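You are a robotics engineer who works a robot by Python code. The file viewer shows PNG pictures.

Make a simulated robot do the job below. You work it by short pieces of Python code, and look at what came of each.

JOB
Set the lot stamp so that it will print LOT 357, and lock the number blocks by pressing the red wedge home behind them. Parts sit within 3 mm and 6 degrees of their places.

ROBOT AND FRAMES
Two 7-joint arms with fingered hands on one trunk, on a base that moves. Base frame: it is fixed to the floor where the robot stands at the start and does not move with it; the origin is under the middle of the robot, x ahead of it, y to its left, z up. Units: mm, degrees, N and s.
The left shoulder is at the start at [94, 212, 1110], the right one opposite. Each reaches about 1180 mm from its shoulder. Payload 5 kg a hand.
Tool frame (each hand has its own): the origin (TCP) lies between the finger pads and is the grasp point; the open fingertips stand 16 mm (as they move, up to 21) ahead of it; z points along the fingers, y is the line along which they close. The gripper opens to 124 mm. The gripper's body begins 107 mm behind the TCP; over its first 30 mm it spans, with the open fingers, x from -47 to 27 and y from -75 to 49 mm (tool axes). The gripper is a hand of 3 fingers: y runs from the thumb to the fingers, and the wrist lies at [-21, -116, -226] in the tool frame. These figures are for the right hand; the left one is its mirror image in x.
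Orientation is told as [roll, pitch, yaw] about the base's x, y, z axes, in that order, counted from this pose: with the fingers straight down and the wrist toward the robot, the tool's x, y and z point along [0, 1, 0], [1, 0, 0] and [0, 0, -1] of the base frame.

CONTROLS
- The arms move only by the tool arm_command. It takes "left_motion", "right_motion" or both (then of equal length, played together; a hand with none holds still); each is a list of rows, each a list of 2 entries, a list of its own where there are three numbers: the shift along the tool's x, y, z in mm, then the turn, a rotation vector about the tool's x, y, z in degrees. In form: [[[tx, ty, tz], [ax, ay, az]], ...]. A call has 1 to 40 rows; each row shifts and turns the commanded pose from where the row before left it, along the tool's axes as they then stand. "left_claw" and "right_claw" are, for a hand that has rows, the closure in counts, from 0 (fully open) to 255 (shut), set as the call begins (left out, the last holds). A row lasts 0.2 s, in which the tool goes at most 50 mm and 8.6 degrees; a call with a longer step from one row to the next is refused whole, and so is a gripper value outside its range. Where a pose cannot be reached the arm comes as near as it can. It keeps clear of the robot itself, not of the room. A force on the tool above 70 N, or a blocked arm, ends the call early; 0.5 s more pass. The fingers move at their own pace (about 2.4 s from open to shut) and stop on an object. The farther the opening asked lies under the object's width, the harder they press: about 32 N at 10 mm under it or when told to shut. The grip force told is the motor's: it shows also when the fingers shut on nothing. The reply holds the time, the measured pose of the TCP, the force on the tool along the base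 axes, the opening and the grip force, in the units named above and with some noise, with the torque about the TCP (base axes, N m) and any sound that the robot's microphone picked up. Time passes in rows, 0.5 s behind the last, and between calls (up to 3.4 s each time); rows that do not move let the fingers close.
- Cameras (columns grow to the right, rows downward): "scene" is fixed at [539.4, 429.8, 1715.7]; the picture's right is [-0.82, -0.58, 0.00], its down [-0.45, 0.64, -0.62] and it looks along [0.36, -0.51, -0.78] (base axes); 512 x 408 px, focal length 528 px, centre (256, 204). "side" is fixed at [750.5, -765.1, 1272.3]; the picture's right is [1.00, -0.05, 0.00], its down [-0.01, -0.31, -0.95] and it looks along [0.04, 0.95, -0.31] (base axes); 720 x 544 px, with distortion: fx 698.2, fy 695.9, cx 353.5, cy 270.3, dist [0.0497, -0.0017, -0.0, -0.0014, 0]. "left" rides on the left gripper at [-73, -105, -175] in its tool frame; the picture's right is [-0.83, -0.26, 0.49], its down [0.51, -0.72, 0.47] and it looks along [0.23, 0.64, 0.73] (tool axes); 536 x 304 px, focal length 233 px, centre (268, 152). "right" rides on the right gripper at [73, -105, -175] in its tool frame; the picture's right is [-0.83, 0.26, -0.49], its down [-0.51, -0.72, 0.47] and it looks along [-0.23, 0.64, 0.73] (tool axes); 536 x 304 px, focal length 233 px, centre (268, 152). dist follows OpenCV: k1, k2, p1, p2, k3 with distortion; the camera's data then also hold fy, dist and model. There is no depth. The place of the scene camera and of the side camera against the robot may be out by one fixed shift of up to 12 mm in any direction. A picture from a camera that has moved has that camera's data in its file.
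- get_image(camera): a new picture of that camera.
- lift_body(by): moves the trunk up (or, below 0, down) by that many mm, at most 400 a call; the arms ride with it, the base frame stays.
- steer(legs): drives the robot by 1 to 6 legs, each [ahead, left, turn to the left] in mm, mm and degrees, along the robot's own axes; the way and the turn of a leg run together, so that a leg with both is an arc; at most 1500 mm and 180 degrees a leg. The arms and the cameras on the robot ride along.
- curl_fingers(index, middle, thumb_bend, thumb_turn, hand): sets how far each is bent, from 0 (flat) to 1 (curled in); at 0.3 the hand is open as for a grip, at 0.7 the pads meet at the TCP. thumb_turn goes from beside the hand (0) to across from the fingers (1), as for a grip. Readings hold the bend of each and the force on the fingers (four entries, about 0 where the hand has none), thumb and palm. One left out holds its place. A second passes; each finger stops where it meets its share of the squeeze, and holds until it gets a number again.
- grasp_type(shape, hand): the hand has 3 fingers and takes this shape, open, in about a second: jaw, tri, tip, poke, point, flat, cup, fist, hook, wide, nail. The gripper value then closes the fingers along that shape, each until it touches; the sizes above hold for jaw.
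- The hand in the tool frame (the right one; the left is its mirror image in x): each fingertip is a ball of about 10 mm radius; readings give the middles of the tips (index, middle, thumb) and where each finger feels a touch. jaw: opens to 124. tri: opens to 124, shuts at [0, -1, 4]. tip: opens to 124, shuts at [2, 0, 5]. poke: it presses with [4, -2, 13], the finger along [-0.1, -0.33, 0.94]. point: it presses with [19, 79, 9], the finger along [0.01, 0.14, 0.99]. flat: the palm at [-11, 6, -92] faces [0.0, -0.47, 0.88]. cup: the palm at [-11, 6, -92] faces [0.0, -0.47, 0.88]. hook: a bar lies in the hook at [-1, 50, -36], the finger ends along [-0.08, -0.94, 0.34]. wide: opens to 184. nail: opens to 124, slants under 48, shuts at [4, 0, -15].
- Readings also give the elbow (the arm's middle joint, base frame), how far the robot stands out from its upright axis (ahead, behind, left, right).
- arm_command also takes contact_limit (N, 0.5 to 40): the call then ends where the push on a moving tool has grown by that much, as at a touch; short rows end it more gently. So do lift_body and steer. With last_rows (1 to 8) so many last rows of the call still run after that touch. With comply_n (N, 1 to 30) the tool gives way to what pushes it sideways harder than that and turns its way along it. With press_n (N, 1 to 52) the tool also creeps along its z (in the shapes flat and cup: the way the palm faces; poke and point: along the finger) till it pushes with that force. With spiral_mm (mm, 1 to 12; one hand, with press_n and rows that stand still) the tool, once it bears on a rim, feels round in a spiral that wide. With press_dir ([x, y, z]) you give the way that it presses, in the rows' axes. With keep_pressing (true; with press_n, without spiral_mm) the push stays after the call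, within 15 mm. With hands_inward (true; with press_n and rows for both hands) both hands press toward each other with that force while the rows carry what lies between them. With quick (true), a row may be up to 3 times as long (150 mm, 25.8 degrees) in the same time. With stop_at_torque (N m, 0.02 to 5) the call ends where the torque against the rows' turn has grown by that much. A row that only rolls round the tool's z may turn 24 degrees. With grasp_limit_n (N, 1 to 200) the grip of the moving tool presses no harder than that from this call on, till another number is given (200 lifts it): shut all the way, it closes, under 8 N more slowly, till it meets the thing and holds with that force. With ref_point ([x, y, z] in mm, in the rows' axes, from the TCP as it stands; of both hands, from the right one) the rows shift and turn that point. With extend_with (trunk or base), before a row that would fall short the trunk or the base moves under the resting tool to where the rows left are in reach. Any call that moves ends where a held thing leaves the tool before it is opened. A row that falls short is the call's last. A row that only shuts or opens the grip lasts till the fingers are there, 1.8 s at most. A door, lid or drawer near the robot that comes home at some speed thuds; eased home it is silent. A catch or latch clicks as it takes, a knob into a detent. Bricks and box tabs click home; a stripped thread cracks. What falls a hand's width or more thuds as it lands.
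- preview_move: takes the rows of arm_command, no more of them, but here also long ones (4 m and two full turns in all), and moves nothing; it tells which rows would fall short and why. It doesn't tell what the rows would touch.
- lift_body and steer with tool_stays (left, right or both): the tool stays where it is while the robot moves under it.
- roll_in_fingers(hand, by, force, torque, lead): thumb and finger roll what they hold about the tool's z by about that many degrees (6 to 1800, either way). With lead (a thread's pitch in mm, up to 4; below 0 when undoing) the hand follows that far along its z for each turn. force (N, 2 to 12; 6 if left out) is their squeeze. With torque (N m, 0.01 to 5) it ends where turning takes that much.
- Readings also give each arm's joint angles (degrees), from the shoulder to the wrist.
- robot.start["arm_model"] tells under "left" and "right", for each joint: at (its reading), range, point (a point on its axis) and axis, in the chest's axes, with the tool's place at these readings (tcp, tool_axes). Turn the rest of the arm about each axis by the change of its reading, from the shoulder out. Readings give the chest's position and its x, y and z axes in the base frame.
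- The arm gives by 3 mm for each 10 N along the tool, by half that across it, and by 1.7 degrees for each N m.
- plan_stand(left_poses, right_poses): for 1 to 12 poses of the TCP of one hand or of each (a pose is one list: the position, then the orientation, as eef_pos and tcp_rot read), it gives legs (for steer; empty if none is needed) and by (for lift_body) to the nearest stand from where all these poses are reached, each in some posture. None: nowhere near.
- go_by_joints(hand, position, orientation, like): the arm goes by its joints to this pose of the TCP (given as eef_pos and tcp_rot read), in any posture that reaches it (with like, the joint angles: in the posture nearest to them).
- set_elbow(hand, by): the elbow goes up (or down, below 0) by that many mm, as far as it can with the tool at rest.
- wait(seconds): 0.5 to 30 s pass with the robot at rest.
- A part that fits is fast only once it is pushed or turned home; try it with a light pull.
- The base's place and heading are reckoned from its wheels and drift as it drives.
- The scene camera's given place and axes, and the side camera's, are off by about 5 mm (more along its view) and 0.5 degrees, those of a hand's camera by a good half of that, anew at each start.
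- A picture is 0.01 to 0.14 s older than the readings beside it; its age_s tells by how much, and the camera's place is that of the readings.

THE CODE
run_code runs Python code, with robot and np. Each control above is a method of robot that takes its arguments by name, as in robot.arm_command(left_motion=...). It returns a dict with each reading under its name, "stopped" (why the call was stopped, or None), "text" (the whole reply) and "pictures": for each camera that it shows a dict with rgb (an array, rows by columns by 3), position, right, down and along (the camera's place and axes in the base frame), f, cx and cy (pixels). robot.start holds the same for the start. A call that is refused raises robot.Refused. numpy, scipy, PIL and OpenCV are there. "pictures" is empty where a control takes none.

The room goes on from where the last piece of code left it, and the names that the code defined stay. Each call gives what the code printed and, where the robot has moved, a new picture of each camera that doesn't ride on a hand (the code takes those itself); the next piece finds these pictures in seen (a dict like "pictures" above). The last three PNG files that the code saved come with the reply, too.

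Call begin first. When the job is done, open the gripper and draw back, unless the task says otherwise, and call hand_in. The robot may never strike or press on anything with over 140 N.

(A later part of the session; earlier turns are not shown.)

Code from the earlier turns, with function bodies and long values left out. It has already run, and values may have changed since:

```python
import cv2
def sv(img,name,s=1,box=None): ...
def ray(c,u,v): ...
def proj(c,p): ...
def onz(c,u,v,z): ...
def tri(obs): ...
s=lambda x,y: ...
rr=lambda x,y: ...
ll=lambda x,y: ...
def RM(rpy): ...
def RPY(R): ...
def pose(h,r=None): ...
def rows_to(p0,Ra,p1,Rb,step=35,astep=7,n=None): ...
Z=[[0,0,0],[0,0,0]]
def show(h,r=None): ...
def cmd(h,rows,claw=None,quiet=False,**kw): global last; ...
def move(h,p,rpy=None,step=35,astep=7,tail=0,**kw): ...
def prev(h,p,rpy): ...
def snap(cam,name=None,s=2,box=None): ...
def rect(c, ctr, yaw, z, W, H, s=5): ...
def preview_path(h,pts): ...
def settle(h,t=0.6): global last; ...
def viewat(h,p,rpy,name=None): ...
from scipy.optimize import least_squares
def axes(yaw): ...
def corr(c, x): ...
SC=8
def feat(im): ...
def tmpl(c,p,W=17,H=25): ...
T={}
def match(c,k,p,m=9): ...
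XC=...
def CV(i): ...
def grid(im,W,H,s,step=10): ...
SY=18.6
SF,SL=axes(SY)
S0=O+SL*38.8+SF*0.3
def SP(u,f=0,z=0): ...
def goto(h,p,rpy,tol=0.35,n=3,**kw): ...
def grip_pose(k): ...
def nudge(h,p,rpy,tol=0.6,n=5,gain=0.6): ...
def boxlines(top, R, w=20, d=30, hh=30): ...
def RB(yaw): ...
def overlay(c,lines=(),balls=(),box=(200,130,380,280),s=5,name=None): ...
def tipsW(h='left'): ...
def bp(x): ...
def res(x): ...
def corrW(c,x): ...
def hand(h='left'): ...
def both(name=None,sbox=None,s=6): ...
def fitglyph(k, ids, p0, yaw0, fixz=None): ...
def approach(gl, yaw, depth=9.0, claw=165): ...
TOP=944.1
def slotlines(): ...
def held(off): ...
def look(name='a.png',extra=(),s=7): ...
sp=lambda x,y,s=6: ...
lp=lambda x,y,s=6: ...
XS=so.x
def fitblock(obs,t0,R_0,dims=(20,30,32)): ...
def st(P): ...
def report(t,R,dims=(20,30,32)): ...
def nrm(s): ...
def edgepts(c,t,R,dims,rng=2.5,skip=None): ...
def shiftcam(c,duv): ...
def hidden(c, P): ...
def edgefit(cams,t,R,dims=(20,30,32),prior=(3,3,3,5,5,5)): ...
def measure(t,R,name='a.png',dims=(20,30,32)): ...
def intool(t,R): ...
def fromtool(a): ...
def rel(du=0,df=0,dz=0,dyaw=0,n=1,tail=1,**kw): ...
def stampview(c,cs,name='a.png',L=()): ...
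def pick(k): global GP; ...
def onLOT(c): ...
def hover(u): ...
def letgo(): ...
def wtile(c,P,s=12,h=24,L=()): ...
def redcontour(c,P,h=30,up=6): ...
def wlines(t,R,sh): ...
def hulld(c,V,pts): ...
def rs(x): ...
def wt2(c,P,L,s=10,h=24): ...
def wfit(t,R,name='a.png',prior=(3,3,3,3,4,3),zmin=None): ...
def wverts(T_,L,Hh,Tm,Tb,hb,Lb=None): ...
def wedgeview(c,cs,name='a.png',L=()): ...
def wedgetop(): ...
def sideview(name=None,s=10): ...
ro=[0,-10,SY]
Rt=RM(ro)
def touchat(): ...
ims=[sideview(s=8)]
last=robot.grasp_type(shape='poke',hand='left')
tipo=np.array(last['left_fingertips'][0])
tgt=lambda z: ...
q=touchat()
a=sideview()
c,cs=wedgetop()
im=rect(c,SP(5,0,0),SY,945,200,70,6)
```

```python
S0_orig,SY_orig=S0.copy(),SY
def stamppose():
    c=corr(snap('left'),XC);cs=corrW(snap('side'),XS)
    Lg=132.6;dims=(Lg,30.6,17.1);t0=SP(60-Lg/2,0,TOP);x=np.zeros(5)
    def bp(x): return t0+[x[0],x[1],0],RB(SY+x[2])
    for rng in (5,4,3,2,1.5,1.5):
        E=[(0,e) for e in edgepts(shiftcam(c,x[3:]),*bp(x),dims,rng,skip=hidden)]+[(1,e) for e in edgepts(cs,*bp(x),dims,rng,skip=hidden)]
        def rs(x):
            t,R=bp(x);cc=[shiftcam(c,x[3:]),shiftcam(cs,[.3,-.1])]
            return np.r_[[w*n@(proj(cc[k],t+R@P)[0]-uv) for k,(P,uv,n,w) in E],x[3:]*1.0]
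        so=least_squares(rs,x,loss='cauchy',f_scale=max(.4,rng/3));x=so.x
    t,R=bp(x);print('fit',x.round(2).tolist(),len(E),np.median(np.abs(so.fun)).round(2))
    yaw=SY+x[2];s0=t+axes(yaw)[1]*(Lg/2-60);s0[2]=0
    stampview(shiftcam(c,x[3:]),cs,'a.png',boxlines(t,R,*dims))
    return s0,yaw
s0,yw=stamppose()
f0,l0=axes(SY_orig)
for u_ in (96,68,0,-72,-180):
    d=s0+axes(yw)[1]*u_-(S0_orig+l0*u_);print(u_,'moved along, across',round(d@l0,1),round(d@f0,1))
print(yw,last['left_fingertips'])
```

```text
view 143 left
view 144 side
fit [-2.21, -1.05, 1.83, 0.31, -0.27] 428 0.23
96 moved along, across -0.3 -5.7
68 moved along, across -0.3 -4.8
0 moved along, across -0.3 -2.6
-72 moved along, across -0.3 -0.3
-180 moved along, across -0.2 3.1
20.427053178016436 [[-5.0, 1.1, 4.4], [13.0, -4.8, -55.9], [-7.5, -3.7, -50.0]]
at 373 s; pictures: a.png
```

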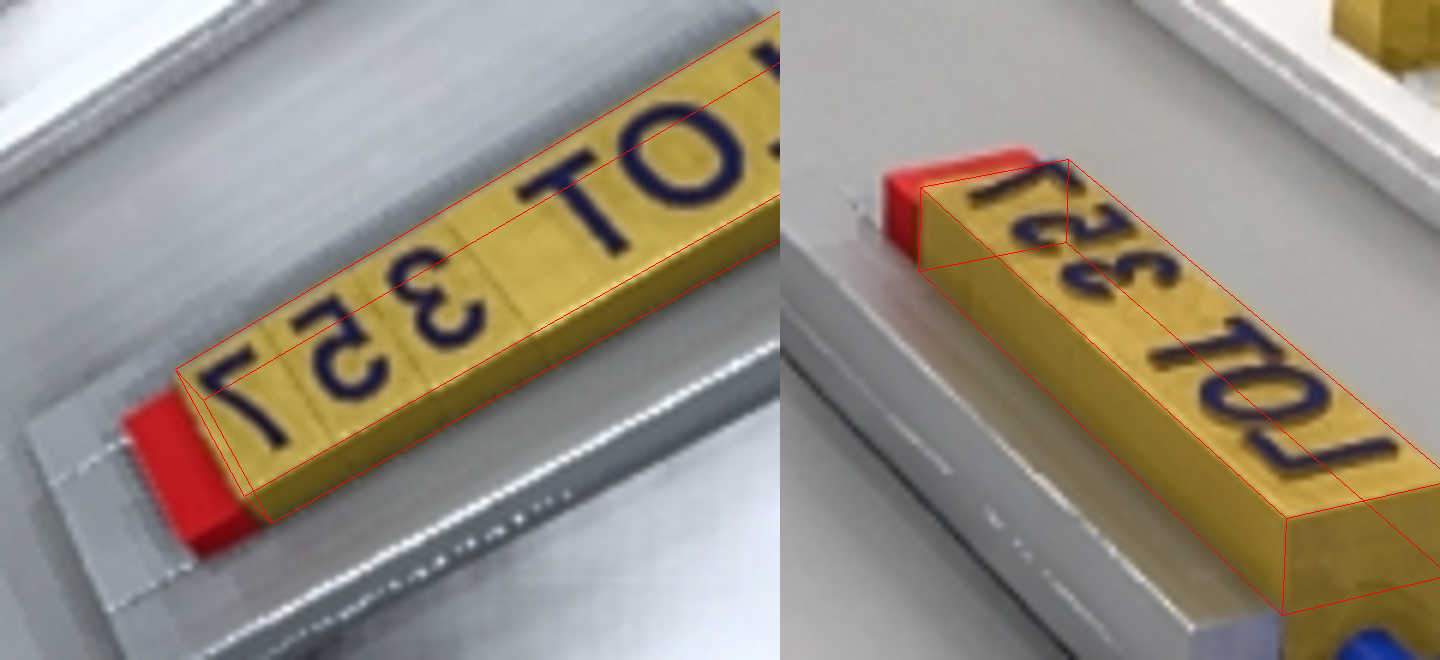

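```python
def setstamp(s0,yw):
    global S0,SY,SF,SL
    S0,SY=s0,yw;SF,SL=axes(SY)
def drift():
    f0,l0=axes(SY_orig)
    out=[(u_,round(float((SP(u_)-(S0_orig+l0*u_))@l0),1),round(float((SP(u_)-(S0_orig+l0*u_))@f0),1)) for u_ in (85,0,-72)];print('drift',out,round(SY-SY_orig,2));return out[0][2]
setstamp(s0,yw)
ro=[0,-10,SY];Rt=RM(ro);tipo=np.array([-4.2,1.8,4.0])
ball=lambda u,f,z:SP(u,f,z)-Rt@tipo
move('left',ball(86,-50,980),ro,step=15,astep=4,quiet=True)
move('left',ball(86,-50,920),ro,step=5,tail=1,contact_limit=3)
print(st(tipsW()[0]))
if not last['stopped']:
    rel(df=14,n=14,contact_limit=2);hand();print(st(tipsW()[0]));touchat()
cs=corrW(snap('side'),XS);u,v=proj(cs,SP(70,-20,930))[0].astype(int)
overlay(cs,slotlines(),box=(u-70,v-70,u+90,v+60),s=6,name='b.png');
```

```text
t=376.8 stop=None pos=[770.7, -55.2, 921.2] rot=[0.4, -10.0, 20.2] F=[-0.2, 0.4, -0.1] M=[-0.02, -0.01, -0.01] w=0.0 g=0.0
    ["left joints allow a turn about the tool's z of: [280.0, -60.0]"]
[ 84.  -49.3 917. ]
t=379.0 stop=stopped in row 9 (left hand): the force on the tool changed by as much as was asked; the commanded pose now lies on the row's line, as far along as the tool got pos=[775.5, -51.5, 922.7] rot=[0.4, -10.0, 20.1] F=[-0.9, -0.1, 0.9] M=[-0.03, -0.02, 0.03] w=0.0 g=0.0
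    ["left joints allow a turn about the tool's z of: [280.0, -60.0]", "stopped in row 9 (left hand): the force on the tool changed by as much as was asked; the commanded pose now lies on the row's line, as far along as the tool got"]
  w 0.0 tips [[-4.3, 0.7, 4.2], [-8.5, -4.8, -50.0]] ff [1.2, 0.1, 0.1, 0.1, 0.1, 0.0] touch [[-4.9, 12.8, -3.0], None, None]
[ 86.5 -44.  918.7]
touch at [ 85.8 -33.3 927.8]
view 145 side
at 379 s; pictures: scene, side, b.png
```

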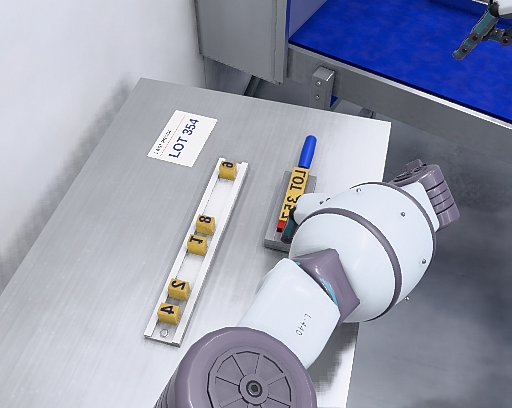

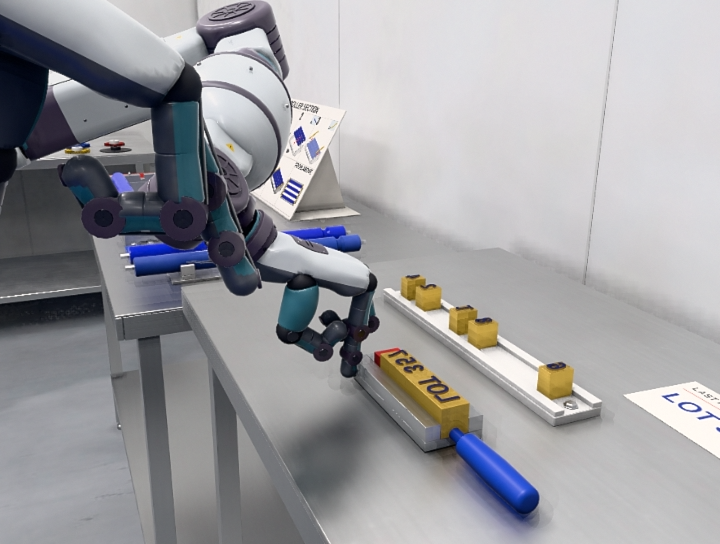

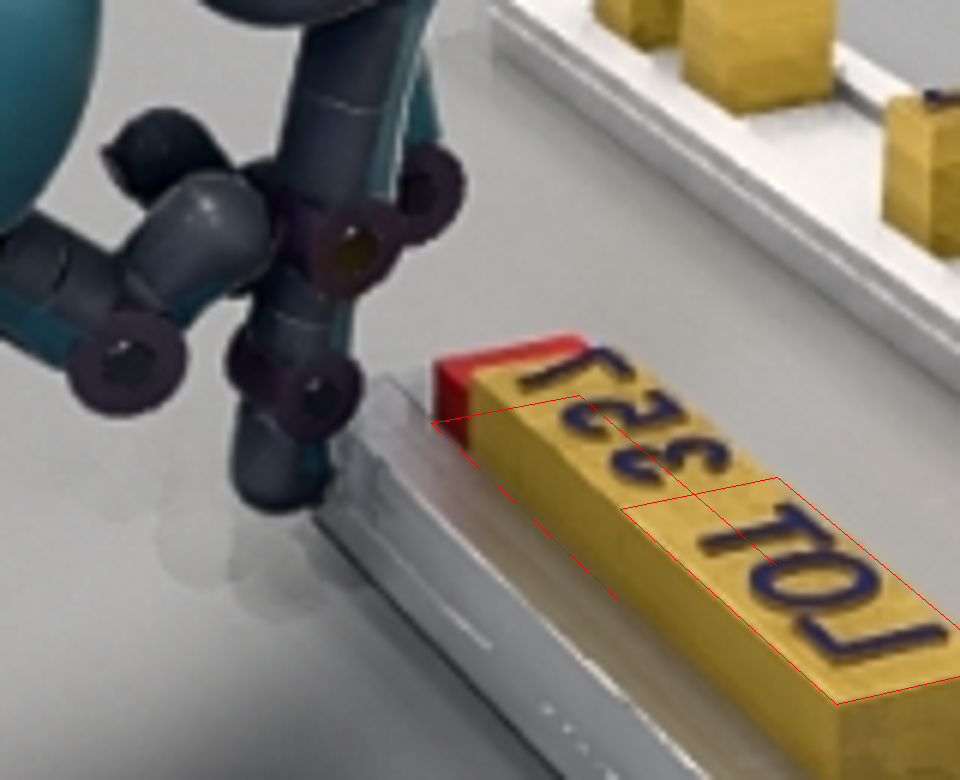

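```python
def sidepose():
    cs=corrW(snap('side'),XS);cs=shiftcam(cs,[.3,-.1])
    Lg=132.6;dims=(Lg,30.6,17.1);t0=SP(60-Lg/2,0,TOP);x=np.zeros(3)
    def bp(x): return t0+SL*x[0]+SF*x[1],RB(SY+x[2])
    for rng in (4,3,2,1.5,1.5):
        E=edgepts(cs,*bp(x),dims,rng)
        def rs(x):
            t,R=bp(x);return np.r_[[w*n@(proj(cs,t+R@P)[0]-uv) for (P,uv,n,w) in E],x[0]*4]
        so=least_squares(rs,x,loss='soft_l1',f_scale=max(.4,rng/3));x=so.x
    t,R=bp(x);yaw=SY+x[2];s0=t+axes(yaw)[1]*(Lg/2-60);s0[2]=0
    setstamp(s0,yaw);return drift()
for i in range(5):
    rel(df=2.5,n=4,contact_limit=8)
    d=sidepose()
    if d>-1.5 or last['stopped']: break
rel(df=-15,n=5);rel(dz=65,n=7)
move('left',SP(100,-25,1010),[0,0,SY],tail=2,step=20,astep=4);settle('left');show('left')
setstamp(*stamppose());drift()
c,cs=wedgetop()
```

```text
t=380.2 stop=None pos=[778.2, -53.4, 922.1] rot=[0.4, -10.0, 20.1] F=[-2.4, -1.6, 0.4] M=[-0.01, -0.03, -0.05] w=0.0 g=0.0
    ["left joints allow a turn about the tool's z of: [280.0, -60.0]"]
view 146 side
drift [(85, -0.2, -5.5), (0, -0.2, -2.7), (-72, -0.1, -0.2)] 1.94
t=381.4 stop=None pos=[778.5, -51.5, 924.2] rot=[0.4, -10.0, 20.1] F=[-5.7, -0.6, 2.7] M=[0.02, -0.06, -0.03] w=0.0 g=0.2
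    ["left joints allow a turn about the tool's z of: [270.0, -60.0]"]
view 147 side
drift [(85, -0.1, -4.2), (0, -0.1, -2.0), (-72, -0.0, -0.2)] 1.47
t=382.8 stop=None pos=[781.4, -50.3, 922.7] rot=[0.4, -9.9, 20.1] F=[-3.5, -1.5, 0.0] M=[0.03, 0.0, -0.07] w=0.0 g=0.0
    ["left joints allow a turn about the tool's z of: [270.0, -60.0]"]
view 148 side
drift [(85, 0.0, 0.4), (0, 0.0, 0.2), (-72, 0.0, -0.0)] -0.15
t=384.0 stop=None pos=[770.0, -53.7, 920.9] rot=[0.4, -10.0, 20.1] F=[-0.1, -0.4, 0.3] M=[0.02, -0.01, -0.01] w=0.0 g=0.1
    ["left joints allow a turn about the tool's z of: [280.0, -60.0]"]
t=385.8 stop=None pos=[767.6, -54.1, 988.4] rot=[0.4, -10.0, 20.1] F=[-0.4, 0.5, -0.2] M=[-0.02, 0.0, 0.04] w=0.0 g=0.0
    ["left joints allow a turn about the tool's z of: [270.0, -70.0]"]
t=387.0 stop=None pos=[798.4, -33.7, 1010.8] rot=[0.0, 0.1, 18.5] F=[0.0, -0.2, -0.9] M=[0.03, 0.02, 0.0] w=0.0 g=0.0
    ["left joints allow a turn about the tool's z of: [250.0, -100.0]"]
t=387.6 stop=None pos=[798.5, -33.6, 1010.7] rot=[0.0, 0.0, 18.5] F=[0.4, 0.4, 0.1] M=[0.01, 0.0, 0.06] w=0.0 g=0.1
view 149 left
view 150 side
fit [0.13, -0.1, -0.22, -0.12, 0.32] 438 0.24
drift [(85, -0.1, 0.8), (0, -0.1, 0.3), (-72, -0.1, -0.2)] -0.38
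view 151 left
view 152 side
wedge top z 941.14 [941.  941.1 941.1 941.1 941.2 941.2 941.3]
at 388 s; pictures: scene, side, a.png
```

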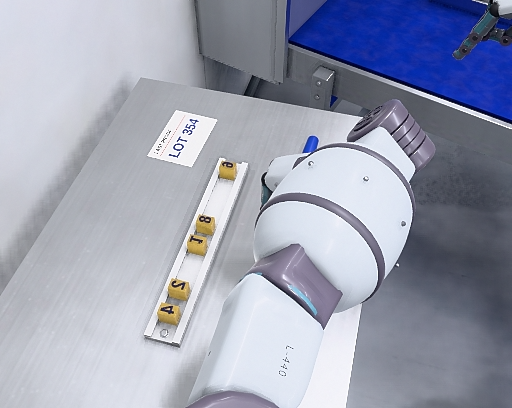

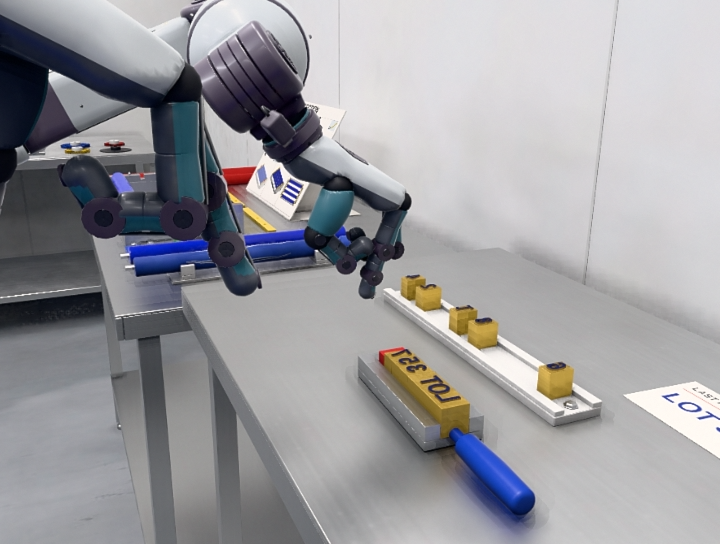

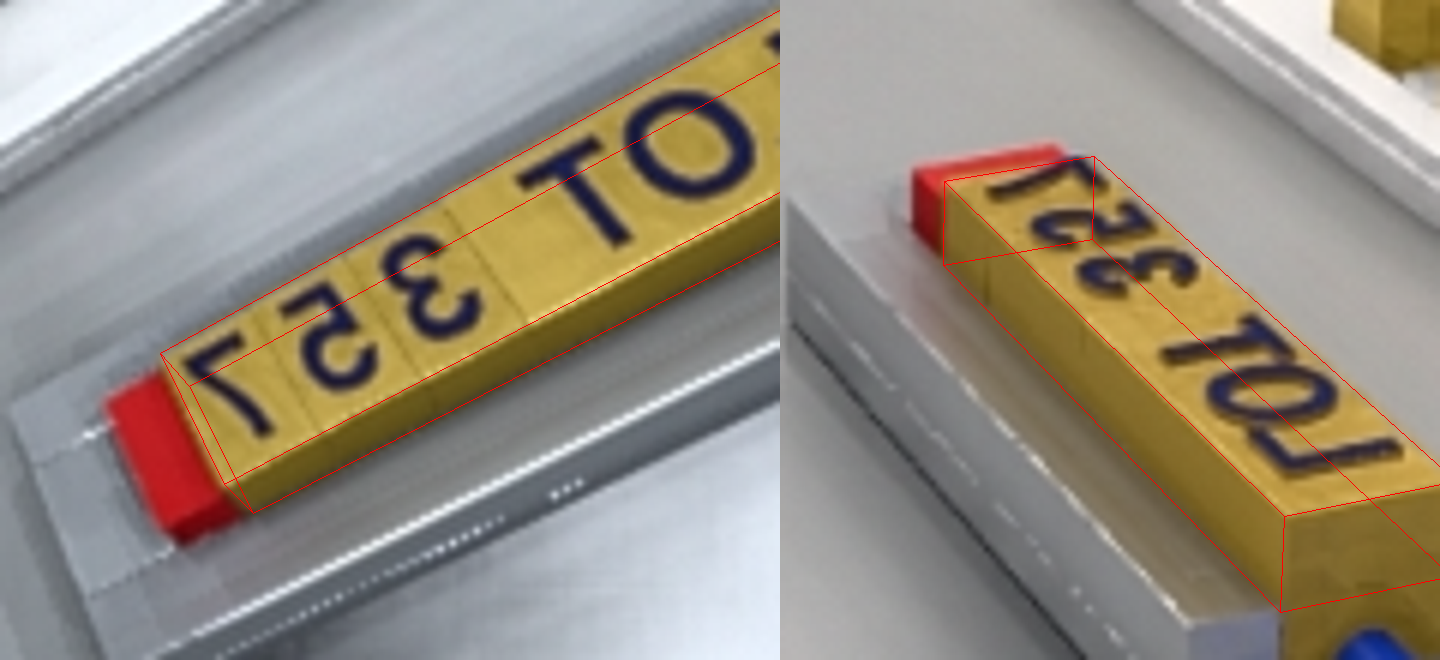

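```python
print(last['left_fingertips'])
ro=[0,-10,SY];Rt=RM(ro);tipo=np.array([-3.6,4.6,4.4])
tgt=lambda z:SP(72,-1.5,z)-Rt@tipo
move('left',tgt(985),ro,step=15,astep=4,tail=1,quiet=True)
move('left',tgt(961),ro,step=5,tail=1,contact_limit=4)
nudge('left',tgt(961),ro,n=2)
rel(dz=-16,n=18,contact_limit=3);hand()
q=touchat()
if q is not None and 63<q[0]<74 and abs(q[1])<6:
    dn=(pose('left')[1].T@np.array([0,0,-1.])).tolist()
    cmd('left',[Z]*8,press_n=15,press_dir=dn);hand();touchat()
a=sideview()
rel(dz=10,n=8);rel(dz=35,n=6)
move('left',SP(100,-25,1010),[0,0,SY],tail=2,step=20,astep=4);settle('left');show('left')
c,cs=wedgetop()
sv(np.hstack([a,sideview()]),'b.png')
```

```text
[[-5.2, 1.1, 3.7], [13.0, -4.8, -55.9], [-8.5, -4.8, -50.0]]
t=390.1 stop=None pos=[822.1, -47.5, 964.6] rot=[0.1, -10.0, 18.0] F=[-0.8, 0.0, -0.7] M=[-0.03, -0.01, 0.02] w=0.0 g=0.2
    ["left joints allow a turn about the tool's z of: [260.0, -70.0]"]
err(tool) [ 1.3 -0.3 -0.9] [0.0, -10.1, 18.0] [-0.1, 0.4, 0.3] 1
t=394.9 stop=stopped in row 17 (left hand): the force on the tool changed by as much as was asked; the commanded pose now lies on the row's line, as far along as the tool got pos=[822.5, -50.2, 952.5] rot=[-0.1, -10.0, 18.4] F=[-0.1, -0.5, 0.9] M=[0.01, 0.0, 0.0] w=0.0 g=0.0
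    ["left joints allow a turn about the tool's z of: [260.0, -70.0]", 'heard: snap', "stopped in row 17 (left hand): the force on the tool changed by as much as was asked; the commanded pose now lies on the row's line, as far along as the tool got"]
  w 0.0 tips [[-5.2, 1.1, 3.7], [-8.5, -4.8, -50.0]] ff [0.8, 0.1, 0.0, 0.0, 0.1, 0.0] touch [[-7.9, 6.7, 15.1], None, None]
touch at [ 67.4   2.5 938.8]
t=396.6 stop=None pos=[823.0, -50.2, 952.8] rot=[-0.4, -10.6, 18.6] F=[1.7, 0.1, 14.7] M=[-0.09, -0.18, 0.0] w=0.0 g=0.0
    ["left joints allow a turn about the tool's z of: [260.0, -70.0]"]
  w 0.0 tips [[-4.0, 0.7, 4.5], [-8.3, -4.5, -49.2]] ff [14.7, 0.1, 0.0, 0.0, 0.1, 0.0] touch [[-8.0, 5.1, 14.6], None, None]
touch at [ 67.1   1.5 939.4]
view 153 side
t=398.6 stop=None pos=[821.6, -48.9, 955.4] rot=[0.0, -10.0, 18.5] F=[-0.2, 0.8, -0.4] M=[0.02, 0.02, -0.01] w=0.0 g=0.1
    ["left joints allow a turn about the tool's z of: [260.0, -70.0]"]
t=400.4 stop=None pos=[823.5, -50.6, 990.7] rot=[0.0, -10.0, 18.5] F=[-0.2, -0.5, 1.4] M=[0.0, 0.01, 0.0] w=0.0 g=0.1
    ["left joints allow a turn about the tool's z of: [260.0, -90.0]"]
t=401.7 stop=None pos=[798.0, -31.3, 1010.4] rot=[-0.1, -0.4, 18.1] F=[-1.1, 0.0, -0.4] M=[-0.01, 0.01, -0.04] w=0.0 g=0.0
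    ["left joints allow a turn about the tool's z of: [250.0, -100.0]"]
t=402.3 stop=None pos=[797.9, -31.1, 1010.5] rot=[-0.1, -0.4, 18.1] F=[-0.3, 0.3, 0.2] M=[-0.02, 0.02, 0.03] w=0.0 g=0.1
view 154 left
view 155 side
wedge top z 941.51 [941.4 941.4 941.5 941.6 941.5 941.6 941.6]
view 156 side
at 402 s; pictures: scene, side, b.png
```

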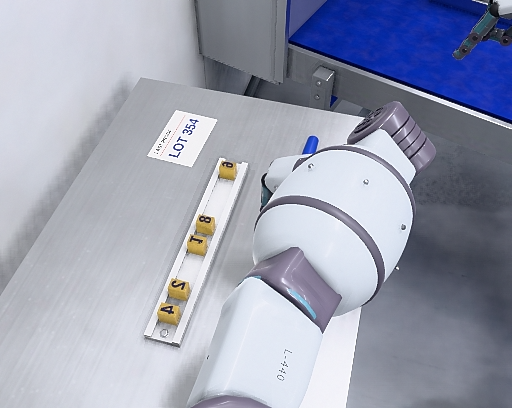

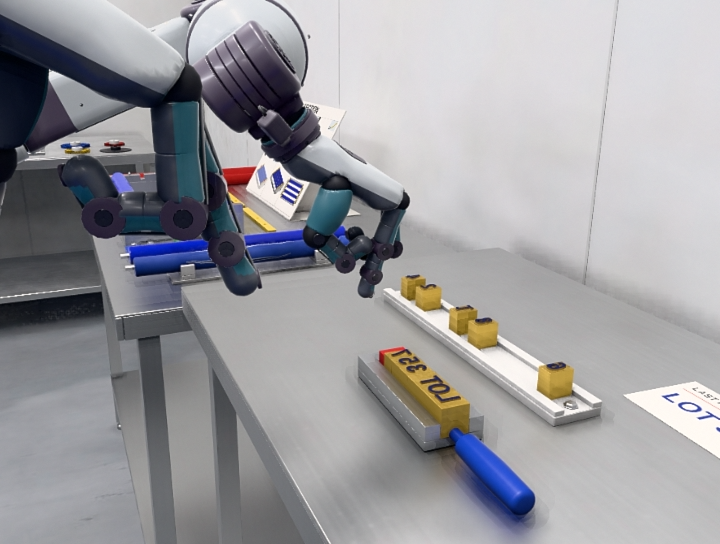

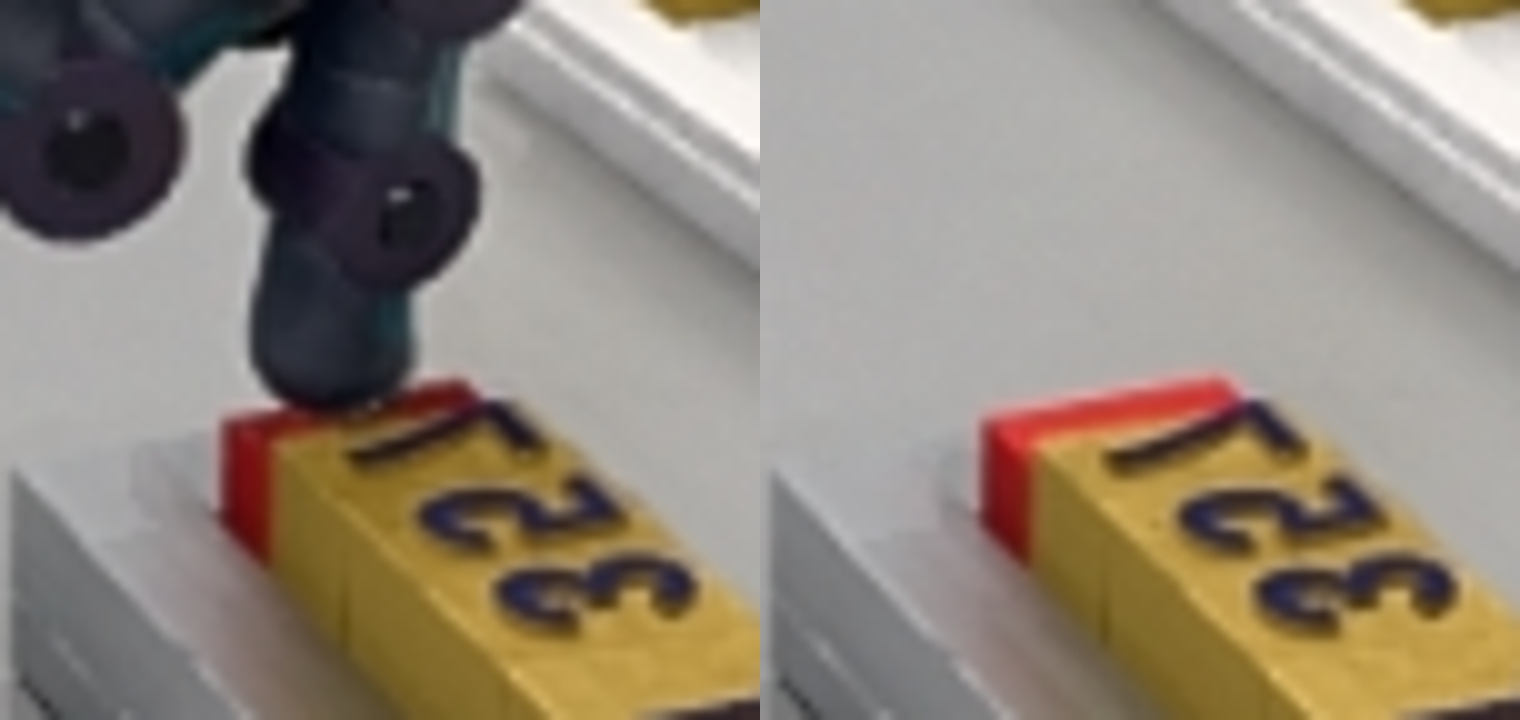

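```python
for k,u_,yw_ in(('3',10,SY+180),('5',30,SY),('7',50,SY),('O',-38.8,SY)):
    t=T[k];Hh,W=np.array(t.shape)/SC;p=SP(u_,0,945.3);best=(-1,)
    for dy in np.arange(-5,5.1,.5):
        im=feat(rect(c,p,yw_+dy,p[2],W+8,Hh+8,SC));_,mx,_,(x,y)=cv2.minMaxLoc(cv2.matchTemplate(im,t,cv2.TM_CCOEFF_NORMED))
        if mx>best[0]:
            f,l=axes(yw_+dy);best=(round(mx,2),dy,st(p-l*(x/SC-4)-f*(y/SC-4)))
    print(k,best)
im=rect(c,SP(5,0,0),SY,945,200,60,6);sv(np.vstack([im,im[:,::-1]]),'a.png')
move('left',[760,120,1120],[0,0,10],step=25,astep=4)
last=robot.grasp_type(shape='jaw',hand='left');show('left')
cmd('left',[Z]*3,claw=0)
move('left',[660,290,1200],[0,0,0],step=25,astep=4,tail=2)
settle('left',2);show('left');show('right')
cs=corrW(snap('side'),XS);sv(cs['rgb'],'b.png',3,(330,250,640,540))
sv(snap('scene')['rgb'],'c.png',4,(120,100,360,360))
```

```text
3 (0.98, np.float64(-2.0), array([ 10.9,  -0.3, 945.3]))
5 (0.98, np.float64(0.0), array([ 30.7,   0. , 945.3]))
7 (0.99, np.float64(0.0), array([ 51.1,  -0.1, 945.3]))
O (0.98, np.float64(2.0), array([-38.6,  -0. , 945.3]))
t=404.5 stop=None pos=[758.3, 119.8, 1118.1] rot=[0.1, 0.2, 9.8] F=[-1.3, 0.0, 0.0] M=[0.0, 0.01, -0.04] w=0.0 g=0.0
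    ["left joints allow a turn about the tool's z of: [230.0, -100.0]"]
t=405.4 stop=None pos=[758.2, 119.7, 1118.0] rot=[0.1, 0.2, 9.8] F=[0.3, -0.4, 0.2] M=[0.01, 0.01, 0.01] w=114.5 g=0.0
t=406.1 stop=None pos=[758.2, 119.6, 1118.1] rot=[0.2, 0.3, 9.8] F=[-0.6, -0.8, -0.4] M=[0.03, -0.02, 0.01] w=118.7 g=0.0
    ["left joints allow a turn about the tool's z of: [230.0, -100.0]"]
t=408.8 stop=None pos=[660.6, 290.2, 1200.4] rot=[-0.1, 0.1, 0.0] F=[-0.5, 0.3, -0.3] M=[-0.01, -0.02, -0.02] w=118.7 g=0.1
    ["left joints allow a turn about the tool's z of: [150.0, -40.0]"]
t=410.8 stop=None pos=[660.9, 289.9, 1200.2] rot=[-0.1, 0.1, 0.0] F=[1.0, 0.3, 0.2] M=[0.01, 0.05, 0.0] w=118.7 g=0.1
t=410.8 stop=None pos=[641.9, -421.2, 1152.5] rot=[0.3, 0.0, 9.9] F=[-0.1, 0.0, -0.5] M=[0.0, 0.0, 0.03] w=118.7 g=0.2
view 157 side
view 158 scene
at 411 s; pictures: scene, side, a.png, b.png, c.png
```

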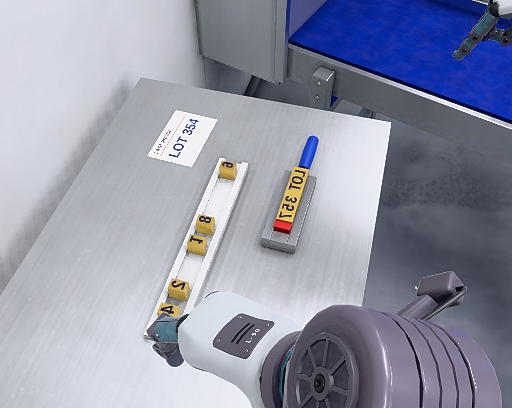

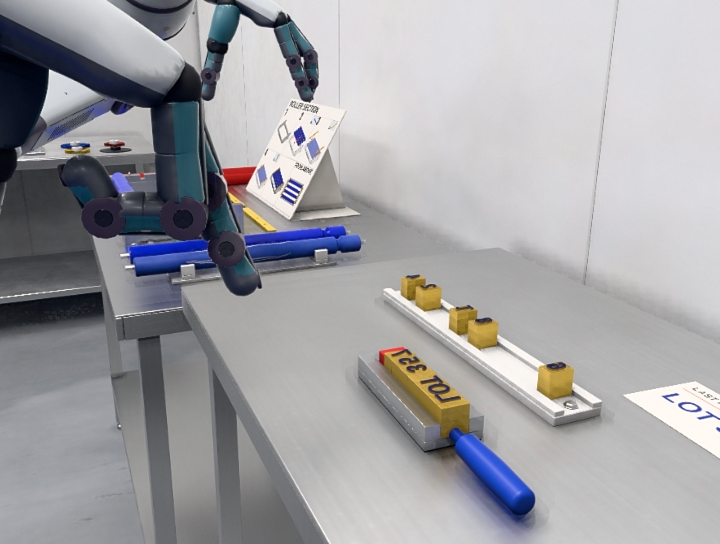

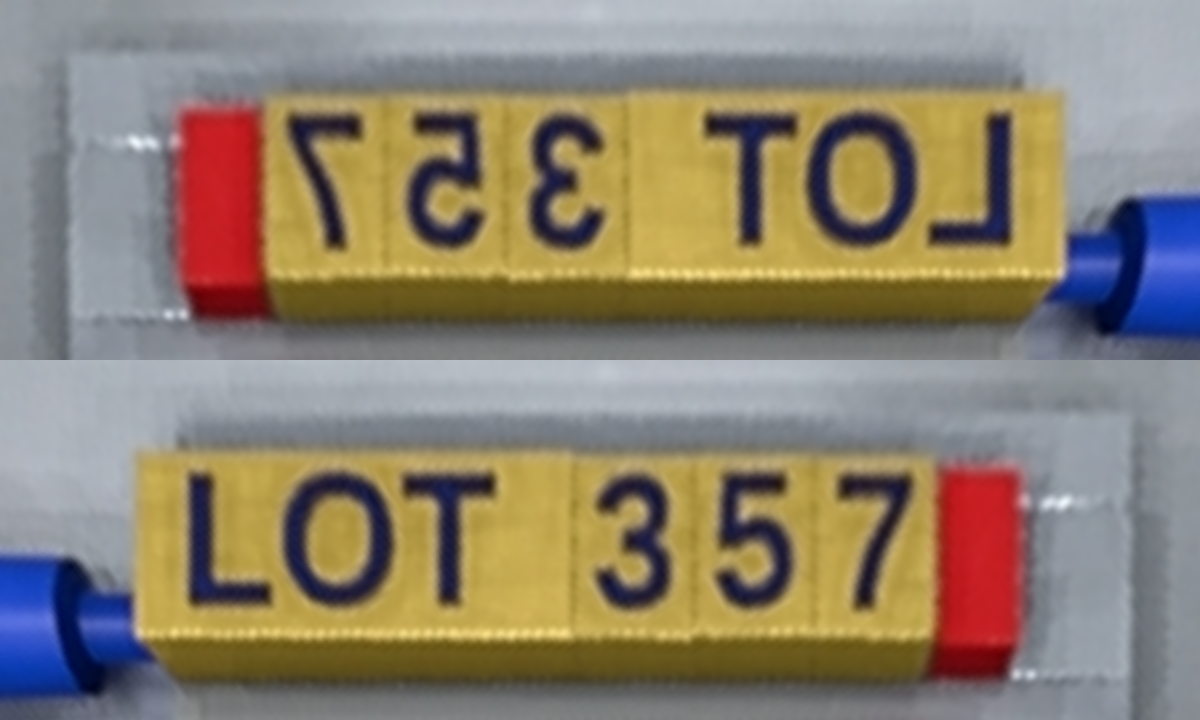

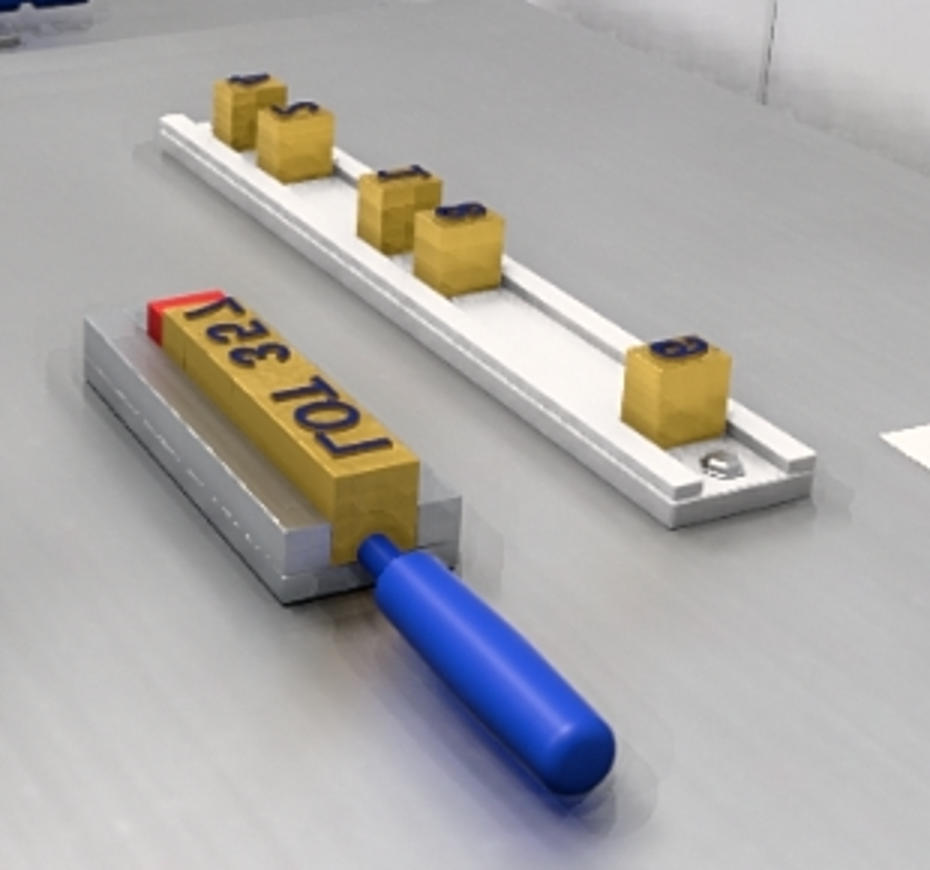

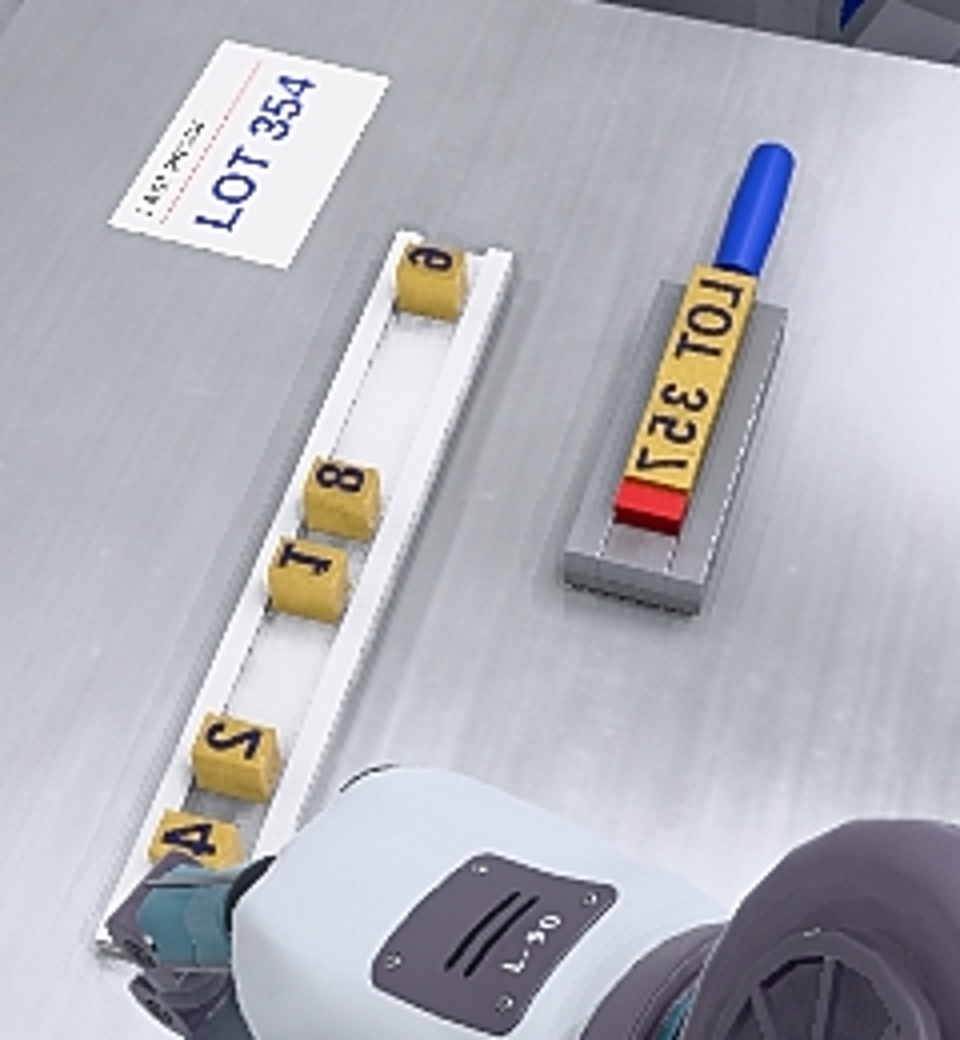

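Request:
hand_in()

```text
Handed in.
```

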